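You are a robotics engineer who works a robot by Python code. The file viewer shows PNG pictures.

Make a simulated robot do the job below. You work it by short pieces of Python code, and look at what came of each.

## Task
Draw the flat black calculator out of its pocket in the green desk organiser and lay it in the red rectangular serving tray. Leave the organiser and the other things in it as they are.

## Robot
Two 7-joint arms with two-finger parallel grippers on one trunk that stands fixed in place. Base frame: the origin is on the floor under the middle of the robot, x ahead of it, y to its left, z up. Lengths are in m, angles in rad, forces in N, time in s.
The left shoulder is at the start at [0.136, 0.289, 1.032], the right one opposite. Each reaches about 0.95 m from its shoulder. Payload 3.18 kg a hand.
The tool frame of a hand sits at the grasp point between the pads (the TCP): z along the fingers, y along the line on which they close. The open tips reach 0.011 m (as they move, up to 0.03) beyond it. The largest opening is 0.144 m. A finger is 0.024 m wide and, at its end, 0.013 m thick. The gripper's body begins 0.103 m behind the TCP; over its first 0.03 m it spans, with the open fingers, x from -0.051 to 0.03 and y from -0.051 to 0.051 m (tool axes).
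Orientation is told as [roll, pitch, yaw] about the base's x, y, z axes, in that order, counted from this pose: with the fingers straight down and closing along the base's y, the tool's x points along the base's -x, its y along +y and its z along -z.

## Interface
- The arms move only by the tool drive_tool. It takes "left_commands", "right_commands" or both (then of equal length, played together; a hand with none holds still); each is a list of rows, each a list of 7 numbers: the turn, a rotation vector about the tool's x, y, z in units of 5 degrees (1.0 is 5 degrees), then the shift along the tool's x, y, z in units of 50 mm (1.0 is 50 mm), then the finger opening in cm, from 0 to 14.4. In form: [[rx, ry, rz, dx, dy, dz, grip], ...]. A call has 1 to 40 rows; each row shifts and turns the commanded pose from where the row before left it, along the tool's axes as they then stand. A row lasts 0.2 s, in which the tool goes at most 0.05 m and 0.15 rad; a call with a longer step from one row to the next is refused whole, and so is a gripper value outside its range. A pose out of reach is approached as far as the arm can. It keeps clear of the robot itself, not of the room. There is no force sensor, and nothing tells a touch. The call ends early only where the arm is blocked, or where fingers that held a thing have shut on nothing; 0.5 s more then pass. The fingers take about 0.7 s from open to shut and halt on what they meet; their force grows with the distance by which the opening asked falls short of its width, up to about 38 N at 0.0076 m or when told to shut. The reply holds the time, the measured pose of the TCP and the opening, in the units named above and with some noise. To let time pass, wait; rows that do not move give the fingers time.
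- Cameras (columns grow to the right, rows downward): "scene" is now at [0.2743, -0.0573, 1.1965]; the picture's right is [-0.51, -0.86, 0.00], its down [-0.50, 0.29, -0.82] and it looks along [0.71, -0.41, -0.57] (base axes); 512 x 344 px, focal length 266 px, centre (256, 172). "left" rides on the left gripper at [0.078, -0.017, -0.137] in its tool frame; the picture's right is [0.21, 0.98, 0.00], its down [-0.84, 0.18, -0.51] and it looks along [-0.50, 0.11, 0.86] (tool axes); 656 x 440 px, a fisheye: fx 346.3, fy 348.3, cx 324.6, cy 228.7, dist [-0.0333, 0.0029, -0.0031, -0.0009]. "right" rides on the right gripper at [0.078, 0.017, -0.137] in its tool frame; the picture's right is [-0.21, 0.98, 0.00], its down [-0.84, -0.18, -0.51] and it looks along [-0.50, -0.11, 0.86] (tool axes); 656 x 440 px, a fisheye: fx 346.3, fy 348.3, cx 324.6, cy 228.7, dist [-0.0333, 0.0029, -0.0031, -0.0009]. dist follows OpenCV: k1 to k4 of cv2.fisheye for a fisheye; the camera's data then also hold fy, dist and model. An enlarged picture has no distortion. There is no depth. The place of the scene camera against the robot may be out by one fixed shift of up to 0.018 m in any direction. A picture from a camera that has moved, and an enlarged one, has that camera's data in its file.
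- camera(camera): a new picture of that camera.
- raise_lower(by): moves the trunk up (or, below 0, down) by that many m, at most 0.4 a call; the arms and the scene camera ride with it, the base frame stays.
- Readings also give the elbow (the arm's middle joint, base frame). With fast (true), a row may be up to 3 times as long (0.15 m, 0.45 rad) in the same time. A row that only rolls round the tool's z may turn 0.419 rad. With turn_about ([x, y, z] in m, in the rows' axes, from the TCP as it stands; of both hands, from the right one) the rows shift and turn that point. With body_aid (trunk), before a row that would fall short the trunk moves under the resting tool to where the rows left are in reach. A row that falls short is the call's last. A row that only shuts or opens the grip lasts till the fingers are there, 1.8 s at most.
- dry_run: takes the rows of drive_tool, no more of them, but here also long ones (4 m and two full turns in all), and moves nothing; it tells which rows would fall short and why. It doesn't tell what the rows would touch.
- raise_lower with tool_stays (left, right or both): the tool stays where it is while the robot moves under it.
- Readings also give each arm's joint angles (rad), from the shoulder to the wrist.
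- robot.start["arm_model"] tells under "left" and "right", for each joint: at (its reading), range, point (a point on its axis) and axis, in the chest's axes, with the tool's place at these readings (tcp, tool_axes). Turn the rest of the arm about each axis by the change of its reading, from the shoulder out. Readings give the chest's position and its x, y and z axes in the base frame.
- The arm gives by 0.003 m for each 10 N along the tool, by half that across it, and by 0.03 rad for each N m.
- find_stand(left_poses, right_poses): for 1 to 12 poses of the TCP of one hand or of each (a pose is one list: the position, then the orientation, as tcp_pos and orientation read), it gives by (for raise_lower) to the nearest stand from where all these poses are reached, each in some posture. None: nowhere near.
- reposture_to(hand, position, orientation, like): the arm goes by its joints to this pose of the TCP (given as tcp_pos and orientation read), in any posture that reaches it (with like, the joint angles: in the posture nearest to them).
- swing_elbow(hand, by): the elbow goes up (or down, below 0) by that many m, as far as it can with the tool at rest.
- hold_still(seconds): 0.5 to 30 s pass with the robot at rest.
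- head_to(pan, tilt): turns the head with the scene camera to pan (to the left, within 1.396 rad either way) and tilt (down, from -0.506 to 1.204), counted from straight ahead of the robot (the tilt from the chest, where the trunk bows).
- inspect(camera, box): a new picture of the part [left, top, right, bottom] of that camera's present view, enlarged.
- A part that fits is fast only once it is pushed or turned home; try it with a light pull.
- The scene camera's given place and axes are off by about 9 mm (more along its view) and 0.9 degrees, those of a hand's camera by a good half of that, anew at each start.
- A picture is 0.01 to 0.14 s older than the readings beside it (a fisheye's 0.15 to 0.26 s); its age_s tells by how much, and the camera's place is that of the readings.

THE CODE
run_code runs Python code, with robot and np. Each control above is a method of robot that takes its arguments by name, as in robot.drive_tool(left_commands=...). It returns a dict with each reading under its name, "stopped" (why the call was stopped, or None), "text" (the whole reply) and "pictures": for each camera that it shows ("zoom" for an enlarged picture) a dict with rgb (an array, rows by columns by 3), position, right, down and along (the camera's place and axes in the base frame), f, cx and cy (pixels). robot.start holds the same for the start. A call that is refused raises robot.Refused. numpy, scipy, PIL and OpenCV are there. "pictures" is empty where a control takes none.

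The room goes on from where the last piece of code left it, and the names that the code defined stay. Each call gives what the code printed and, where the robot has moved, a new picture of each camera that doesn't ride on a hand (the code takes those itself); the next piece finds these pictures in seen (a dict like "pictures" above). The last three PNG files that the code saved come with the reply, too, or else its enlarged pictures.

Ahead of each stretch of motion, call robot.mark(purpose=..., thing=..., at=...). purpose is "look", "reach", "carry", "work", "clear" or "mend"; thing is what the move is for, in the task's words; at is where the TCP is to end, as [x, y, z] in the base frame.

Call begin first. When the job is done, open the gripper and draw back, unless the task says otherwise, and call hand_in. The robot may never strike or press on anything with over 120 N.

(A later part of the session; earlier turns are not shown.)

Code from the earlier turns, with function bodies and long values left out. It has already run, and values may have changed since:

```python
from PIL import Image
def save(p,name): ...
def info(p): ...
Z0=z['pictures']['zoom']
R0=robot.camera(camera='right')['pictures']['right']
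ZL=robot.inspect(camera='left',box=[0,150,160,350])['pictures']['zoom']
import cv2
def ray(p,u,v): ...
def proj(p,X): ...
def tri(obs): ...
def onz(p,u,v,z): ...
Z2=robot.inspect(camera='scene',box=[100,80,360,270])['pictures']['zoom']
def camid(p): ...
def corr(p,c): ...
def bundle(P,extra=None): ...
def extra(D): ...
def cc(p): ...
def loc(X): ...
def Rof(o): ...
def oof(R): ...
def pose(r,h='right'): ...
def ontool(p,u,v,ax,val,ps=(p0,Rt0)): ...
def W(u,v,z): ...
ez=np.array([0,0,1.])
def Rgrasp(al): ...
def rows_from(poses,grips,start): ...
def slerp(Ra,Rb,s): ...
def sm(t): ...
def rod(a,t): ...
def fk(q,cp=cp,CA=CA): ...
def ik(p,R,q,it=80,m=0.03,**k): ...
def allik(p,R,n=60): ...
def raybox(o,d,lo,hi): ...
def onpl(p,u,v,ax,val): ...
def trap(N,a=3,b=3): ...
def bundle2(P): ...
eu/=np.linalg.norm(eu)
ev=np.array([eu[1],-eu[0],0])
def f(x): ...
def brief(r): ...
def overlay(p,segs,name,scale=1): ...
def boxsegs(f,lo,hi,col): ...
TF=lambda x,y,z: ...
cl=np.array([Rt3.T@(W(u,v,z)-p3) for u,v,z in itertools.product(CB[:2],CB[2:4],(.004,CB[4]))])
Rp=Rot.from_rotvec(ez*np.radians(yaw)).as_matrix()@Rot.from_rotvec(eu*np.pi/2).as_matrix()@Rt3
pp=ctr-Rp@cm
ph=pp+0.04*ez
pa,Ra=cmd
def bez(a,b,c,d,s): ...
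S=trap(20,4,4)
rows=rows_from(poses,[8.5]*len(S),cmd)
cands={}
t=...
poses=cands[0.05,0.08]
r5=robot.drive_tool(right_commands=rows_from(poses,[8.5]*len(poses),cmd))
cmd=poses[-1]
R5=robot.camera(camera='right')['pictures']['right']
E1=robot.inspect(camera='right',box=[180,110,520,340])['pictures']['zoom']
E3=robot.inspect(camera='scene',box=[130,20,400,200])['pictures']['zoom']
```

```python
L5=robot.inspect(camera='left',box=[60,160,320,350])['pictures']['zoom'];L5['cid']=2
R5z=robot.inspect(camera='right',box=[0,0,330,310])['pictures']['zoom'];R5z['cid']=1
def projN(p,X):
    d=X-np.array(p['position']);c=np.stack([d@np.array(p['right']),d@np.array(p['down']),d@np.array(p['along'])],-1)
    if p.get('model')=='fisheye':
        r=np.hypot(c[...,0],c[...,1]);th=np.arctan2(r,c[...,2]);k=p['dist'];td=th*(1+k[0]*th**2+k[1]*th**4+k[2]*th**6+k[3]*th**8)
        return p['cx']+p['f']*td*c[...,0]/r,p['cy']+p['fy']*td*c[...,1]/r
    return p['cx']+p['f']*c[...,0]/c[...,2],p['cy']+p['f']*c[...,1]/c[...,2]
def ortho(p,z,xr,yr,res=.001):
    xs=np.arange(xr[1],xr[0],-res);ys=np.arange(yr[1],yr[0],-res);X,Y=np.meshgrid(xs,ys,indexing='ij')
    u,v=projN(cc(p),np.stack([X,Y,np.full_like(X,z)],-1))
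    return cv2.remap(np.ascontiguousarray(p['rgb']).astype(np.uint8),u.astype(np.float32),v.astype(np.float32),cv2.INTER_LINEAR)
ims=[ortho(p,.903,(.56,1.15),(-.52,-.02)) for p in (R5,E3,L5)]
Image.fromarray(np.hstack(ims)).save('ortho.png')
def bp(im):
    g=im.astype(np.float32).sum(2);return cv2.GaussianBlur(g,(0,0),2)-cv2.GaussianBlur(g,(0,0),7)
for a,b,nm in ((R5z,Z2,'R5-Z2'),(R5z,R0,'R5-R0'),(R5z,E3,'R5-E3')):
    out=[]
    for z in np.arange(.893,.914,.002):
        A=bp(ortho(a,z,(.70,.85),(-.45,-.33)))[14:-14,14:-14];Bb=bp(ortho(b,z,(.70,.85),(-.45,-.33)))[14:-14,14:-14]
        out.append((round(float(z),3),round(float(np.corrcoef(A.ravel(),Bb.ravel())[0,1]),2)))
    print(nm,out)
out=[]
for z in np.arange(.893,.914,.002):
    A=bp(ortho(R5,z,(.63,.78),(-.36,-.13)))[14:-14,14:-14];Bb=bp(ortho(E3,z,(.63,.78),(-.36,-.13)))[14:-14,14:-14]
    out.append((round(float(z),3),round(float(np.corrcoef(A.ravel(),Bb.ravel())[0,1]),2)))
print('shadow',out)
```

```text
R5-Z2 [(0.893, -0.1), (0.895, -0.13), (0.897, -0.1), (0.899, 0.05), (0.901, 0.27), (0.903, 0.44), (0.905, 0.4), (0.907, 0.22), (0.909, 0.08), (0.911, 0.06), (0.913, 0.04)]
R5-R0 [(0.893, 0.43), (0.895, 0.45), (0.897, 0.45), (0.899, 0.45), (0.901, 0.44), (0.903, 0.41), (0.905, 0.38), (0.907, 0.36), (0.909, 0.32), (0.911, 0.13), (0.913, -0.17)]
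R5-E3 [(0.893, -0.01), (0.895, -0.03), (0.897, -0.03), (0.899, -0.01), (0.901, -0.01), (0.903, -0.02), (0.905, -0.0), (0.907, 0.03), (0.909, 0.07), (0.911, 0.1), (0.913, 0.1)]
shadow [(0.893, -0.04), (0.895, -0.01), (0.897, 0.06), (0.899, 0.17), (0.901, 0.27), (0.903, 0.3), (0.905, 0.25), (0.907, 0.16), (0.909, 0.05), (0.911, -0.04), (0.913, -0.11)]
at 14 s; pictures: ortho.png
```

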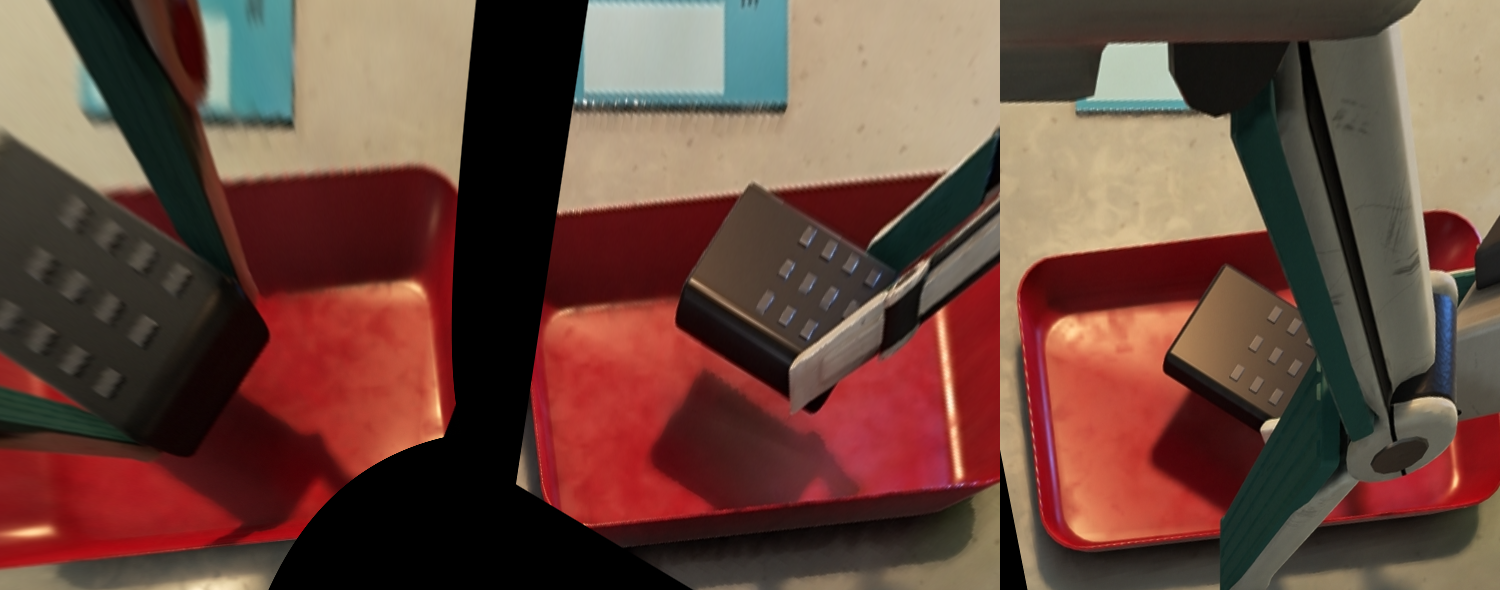

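```python
p5,Rt5=pose(r5);print((p5+cl@Rt5.T)[:,2])
dz=(p5+cl@Rt5.T)[:,2].min()-0.903+0.0005
pa=cmd[0]
poses=[(pa-ez*dz*s,Rp) for s in (0.15,0.42,0.68,0.86,0.96,1.0)]
robot.mark(purpose='carry',thing='flat black calculator',at=poses[-1][0].tolist())
r6=robot.drive_tool(right_commands=rows_from(poses,[8.5]*len(poses),cmd));cmd=poses[-1];brief(r6)
p6,Rt6=pose(r6);print((p6+cl@Rt6.T)[:,2])
G1=robot.inspect(camera='right',box=[180,110,520,340])['pictures']['zoom'];G1['cid']=1;save(G1,'g1.png')
G3=robot.inspect(camera='scene',box=[185,105,305,185])['pictures']['zoom'];G3['cid']=0;save(G3,'g3.png')
```

```text
[0.963  0.9634 0.9446 0.945  0.9627 0.9631 0.9443 0.9447]
None 15.3 [0.7086, -0.3061, 0.934] [-0.004, -0.733, 1.002] 0.1002 [-0.838, 2.03, 1.415, 1.684, -1.419, 1.183, 2.307] [0.3216, -0.6007, 1.0812] | cmd [ 0.7089 -0.3075  0.9319] [-0.0078 -0.7308  1.0019]
[0.9223 0.922  0.9039 0.9036 0.922  0.9217 0.9036 0.9033]
at 15 s; pictures: scene, g1.png, g3.png
```

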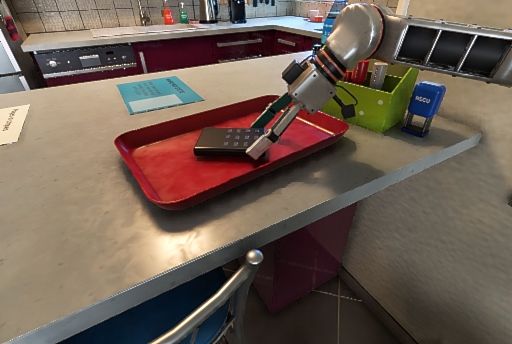

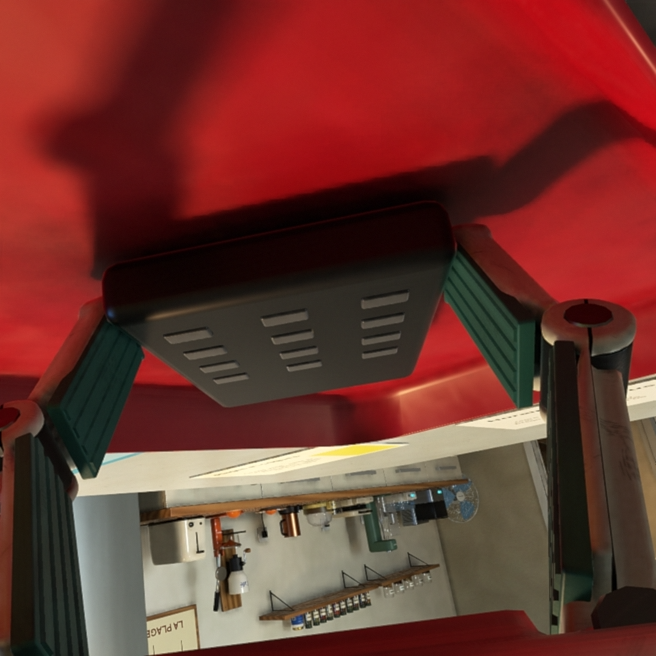

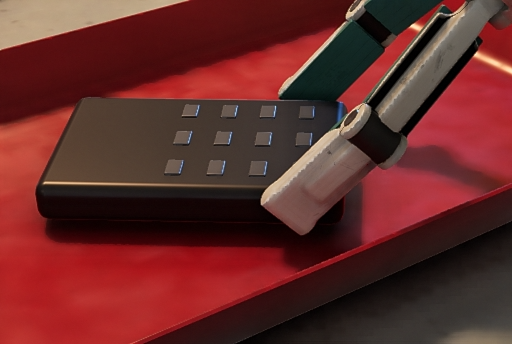

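```python
L6=robot.inspect(camera='left',box=[60,160,320,350])['pictures']['zoom'];L6['cid']=2
ims=[ortho(p,.903,(.62,.84),(-.34,-.14),.0005) for p in (L5,L6,E3,G3)]
Image.fromarray((255*(np.hstack(ims)/255.)**.7).astype(np.uint8)).save('ortho.png')
G4=robot.inspect(camera='scene',box=[190,125,276,182])['pictures']['zoom'];G4['cid']=0
Image.fromarray((255*(G4['rgb']/255.)**.55).astype(np.uint8)).resize((1024,688),Image.BICUBIC).save('g4.png')
# shadow edge profile out from the near long side
for nm,p,(pt,Rt) in (('L5',L5,(p5,Rt5)),('L6',L6,(p6,Rt6)),('E3',E3,(p5,Rt5)),('G3',G3,(p6,Rt6))):
    c=pt+cl@Rt.T;n=Rt[:,1].copy();n[2]=0;ds=np.arange(-.01,.06,.0005);pr=0
    for w in (.2,.25,.3,.35,.4):
        b=c[0]*(1-w)+c[1]*w;b[2]=.903
        u,v=projN(cc(p),b+np.outer(ds,n));pr=pr+cv2.remap(np.ascontiguousarray(p['rgb'][...,0]).astype(np.float32),u[None].astype(np.float32),v[None].astype(np.float32),cv2.INTER_LINEAR)[0]/5
    print(nm,c[0][2],[(round(float(d*1000)),int(x)) for d,x in zip(ds[::4],pr[::4])])
```

```text
L5 0.9630471584287295 [(-10, 59), (-8, 59), (-6, 58), (-4, 59), (-2, 60), (0, 60), (2, 61), (4, 63), (6, 65), (8, 66), (10, 67), (12, 68), (14, 69), (16, 71), (18, 71), (20, 73), (22, 73), (24, 73), (26, 74), (28, 75), (30, 75), (32, 77), (34, 79), (36, 83), (38, 89), (40, 99), (42, 116), (44, 138), (46, 159), (48, 175), (50, 185), (52, 191), (54, 192), (56, 193), (58, 194)]
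L6 0.9222799669339218 [(-10, 17), (-8, 18), (-6, 18), (-4, 19), (-2, 21), (0, 17), (2, 21), (4, 30), (6, 39), (8, 48), (10, 54), (12, 65), (14, 87), (16, 132), (18, 160), (20, 173), (22, 179), (24, 182), (26, 184), (28, 186), (30, 186), (32, 188), (34, 190), (36, 192), (38, 194), (40, 195), (42, 196), (44, 198), (46, 199), (48, 199), (50, 200), (52, 201), (54, 203), (56, 204), (58, 205)]
E3 0.9630471584287295 [(-10, 69), (-8, 68), (-6, 68), (-4, 69), (-2, 69), (0, 70), (2, 71), (4, 73), (6, 73), (8, 74), (10, 74), (12, 74), (14, 76), (16, 76), (18, 77), (20, 78), (22, 78), (24, 79), (26, 79), (28, 80), (30, 81), (32, 82), (34, 84), (36, 88), (38, 92), (40, 98), (42, 107), (44, 124), (46, 146), (48, 159), (50, 167), (52, 173), (54, 176), (56, 179), (58, 182)]
G3 0.9222799669339218 [(-10, 16), (-8, 11), (-6, 26), (-4, 15), (-2, 15), (0, 17), (2, 20), (4, 26), (6, 35), (8, 41), (10, 49), (12, 56), (14, 68), (16, 114), (18, 145), (20, 153), (22, 159), (24, 161), (26, 165), (28, 165), (30, 164), (32, 165), (34, 168), (36, 172), (38, 173), (40, 174), (42, 175), (44, 176), (46, 176), (48, 177), (50, 177), (52, 178), (54, 180), (56, 181), (58, 183)]
at 15 s; pictures: ortho.png, g4.png
```

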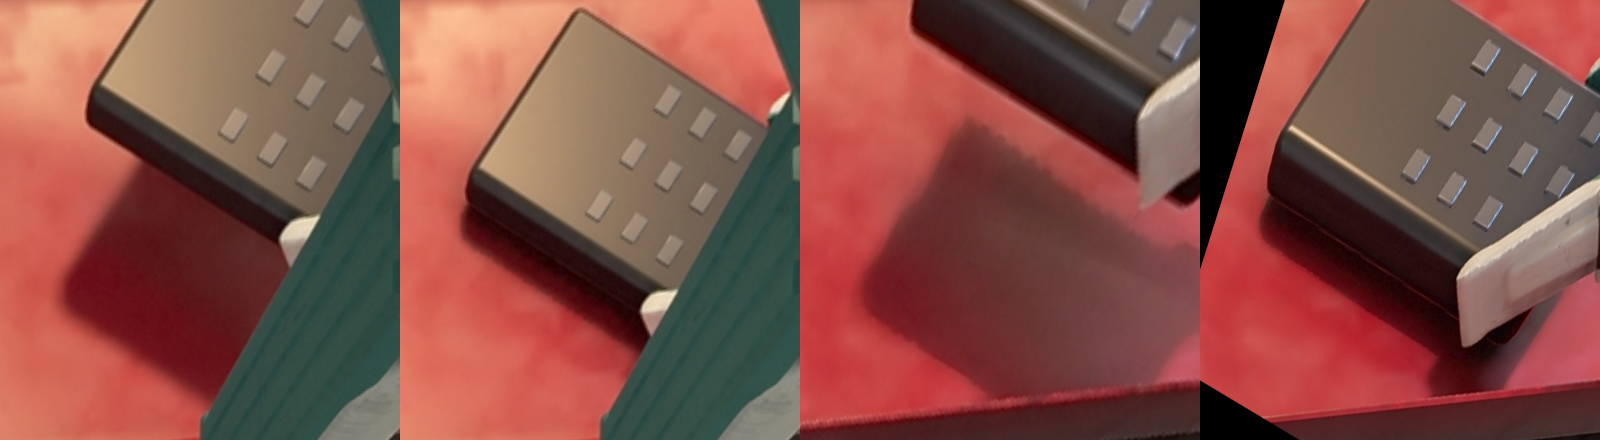

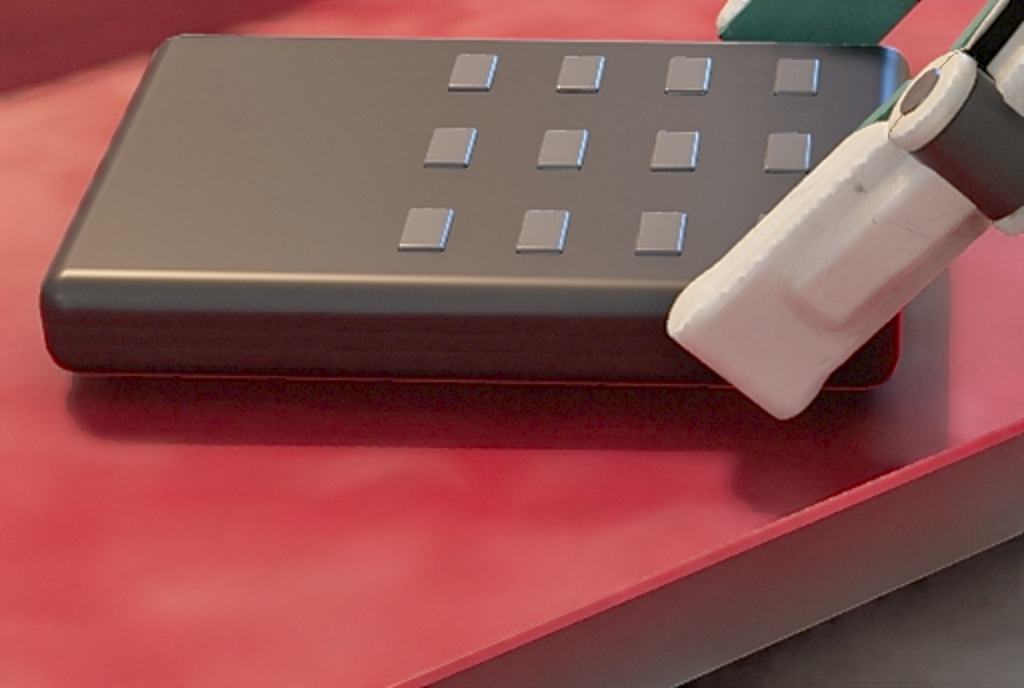

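```python
pa=cmd[0]
poses=[(pa-ez*0.0033*s,Rp) for s in (0.6,1.0)]
robot.mark(purpose='carry',thing='flat black calculator',at=poses[-1][0].tolist())
r7=robot.drive_tool(right_commands=rows_from(poses,[8.5]*len(poses),cmd));cmd=poses[-1];brief(r7)
p7,Rt7=pose(r7);print((p7+cl@Rt7.T)[:,2])
H4=robot.inspect(camera='scene',box=[190,125,276,182])['pictures']['zoom'];H4['cid']=0
Image.fromarray((255*(H4['rgb']/255.)**.55).astype(np.uint8)).resize((1024,688),Image.BICUBIC).save('h4.png')
pa=cmd[0];h=Rp[:,2].copy();h[2]=0;h/=np.linalg.norm(h)
pend=pa-0.05*h+0.15*ez
ret=[(pa+(pend-pa)*s,Rp) for s in trap(7,3,2)]
print(robot.dry_run(right_commands=rows_from(ret,[12.5]*len(ret),cmd))['text'])
```

```text
None 15.9 [0.7088, -0.306, 0.9325] [-0.007, -0.731, 1.003] 0.1002 [-0.84, 2.03, 1.414, 1.686, -1.419, 1.178, 2.307] [0.3192, -0.6031, 1.0805] | cmd [ 0.7089 -0.3075  0.9286] [-0.0078 -0.7308  1.0019]
[0.9204 0.9204 0.902  0.902  0.9203 0.9203 0.9019 0.9019]
every row is in reach
at 16 s; pictures: scene, h4.png
```

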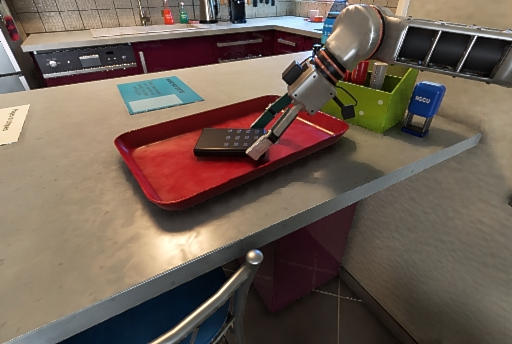

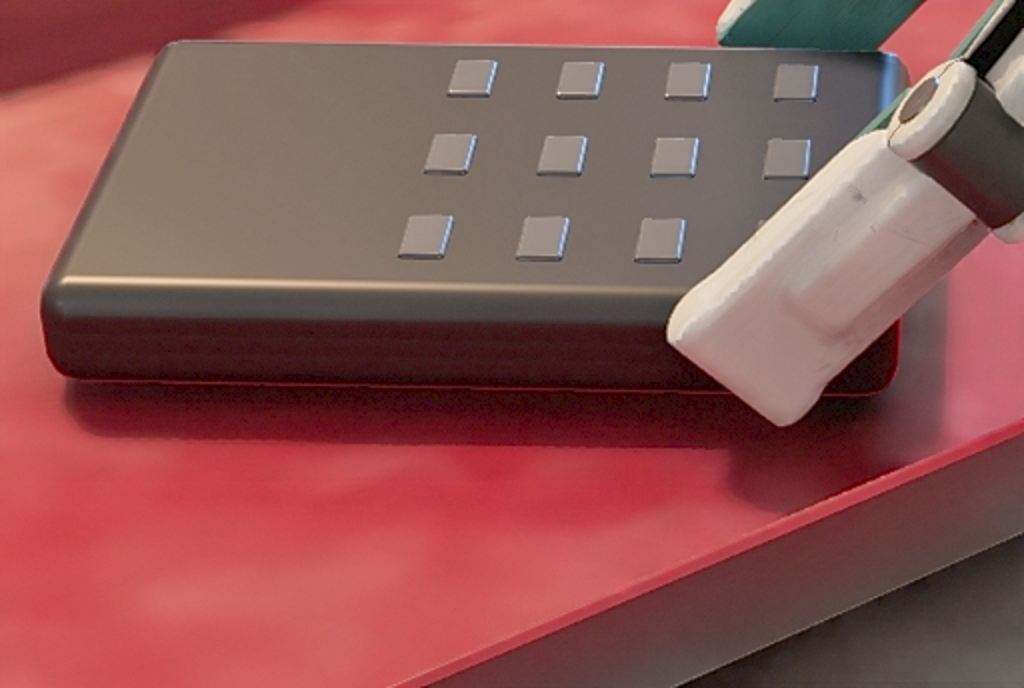

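```python
robot.mark(purpose='clear',thing='flat black calculator',at=pend.tolist())
poses=[cmd]+ret
rows=rows_from(poses,[12.2,12.2,12.2,12.2,14.4,14.4,14.4,14.4],cmd);rows[0][:6]=[0]*6
r8=robot.drive_tool(right_commands=rows);cmd=poses[-1];brief(r8)
K0=robot.inspect(camera='scene',box=[285,15,455,145])['pictures']['zoom']
K2=robot.inspect(camera='scene',box=[100,80,360,270])['pictures']['zoom']
KL=robot.inspect(camera='left',box=[0,150,160,350])['pictures']['zoom']
Image.fromarray(np.vstack([np.hstack([Z0['rgb'],K0['rgb']]),np.hstack([Z2['rgb'],K2['rgb']])]).astype(np.uint8)).save('cmp.png')
Image.fromarray(np.hstack([ZL['rgb'],KL['rgb']]).astype(np.uint8)).save('cmpl.png')
```

```text
None 18.4 [0.681, -0.3483, 1.079] [-0.006, -0.734, 0.999] 0.1439 [-0.564, 2.037, 1.44, 1.538, -1.424, 1.562, 2.173] [0.3, -0.6024, 1.1342] | cmd [ 0.6815 -0.3493  1.0786] [-0.0078 -0.7308  1.0019]
at 18 s; pictures: scene, cmp.png, cmpl.png
```

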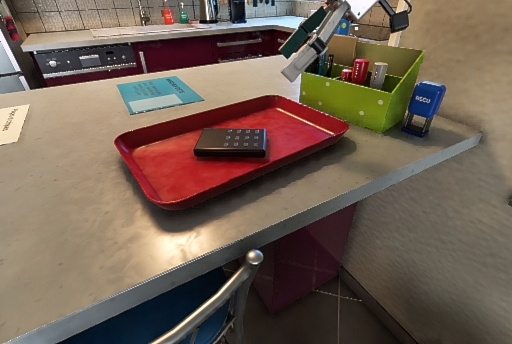

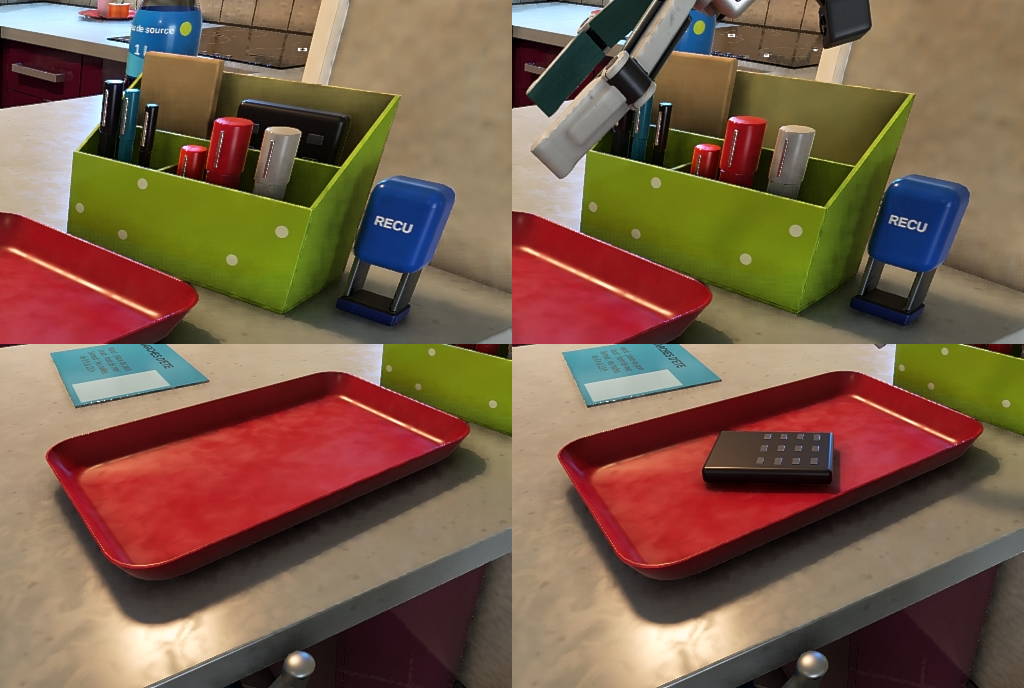

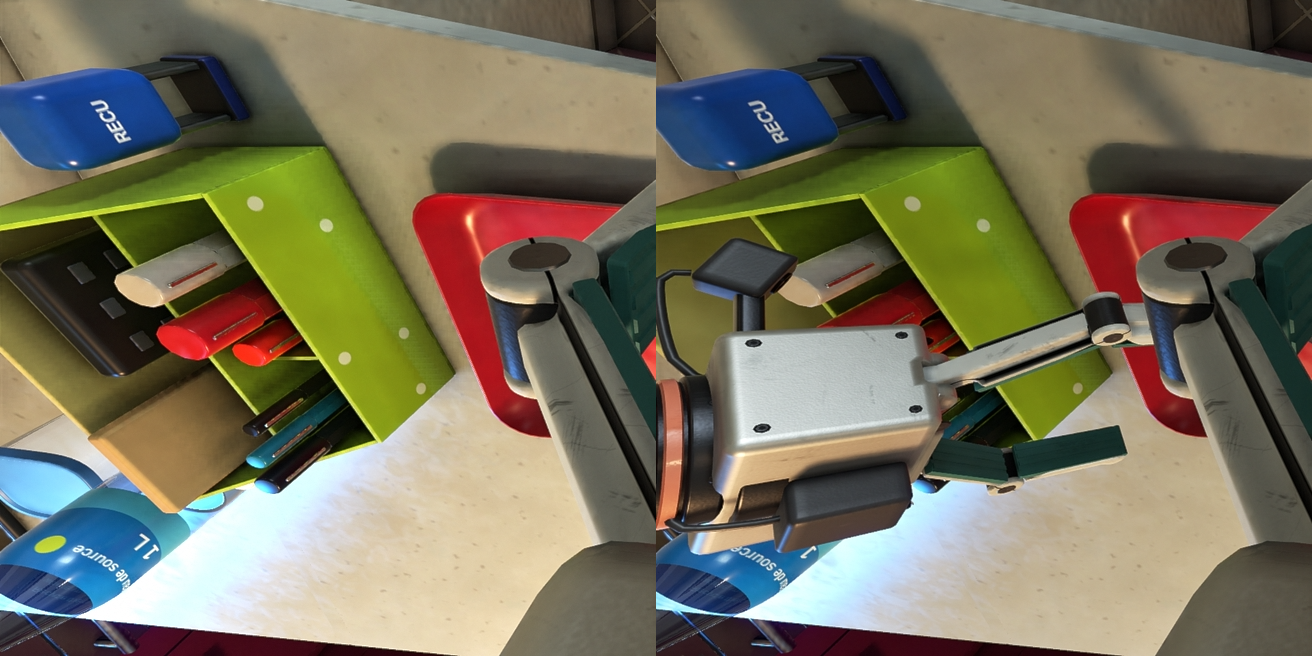

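Request:
hand_in()

```text
Handed in.
```

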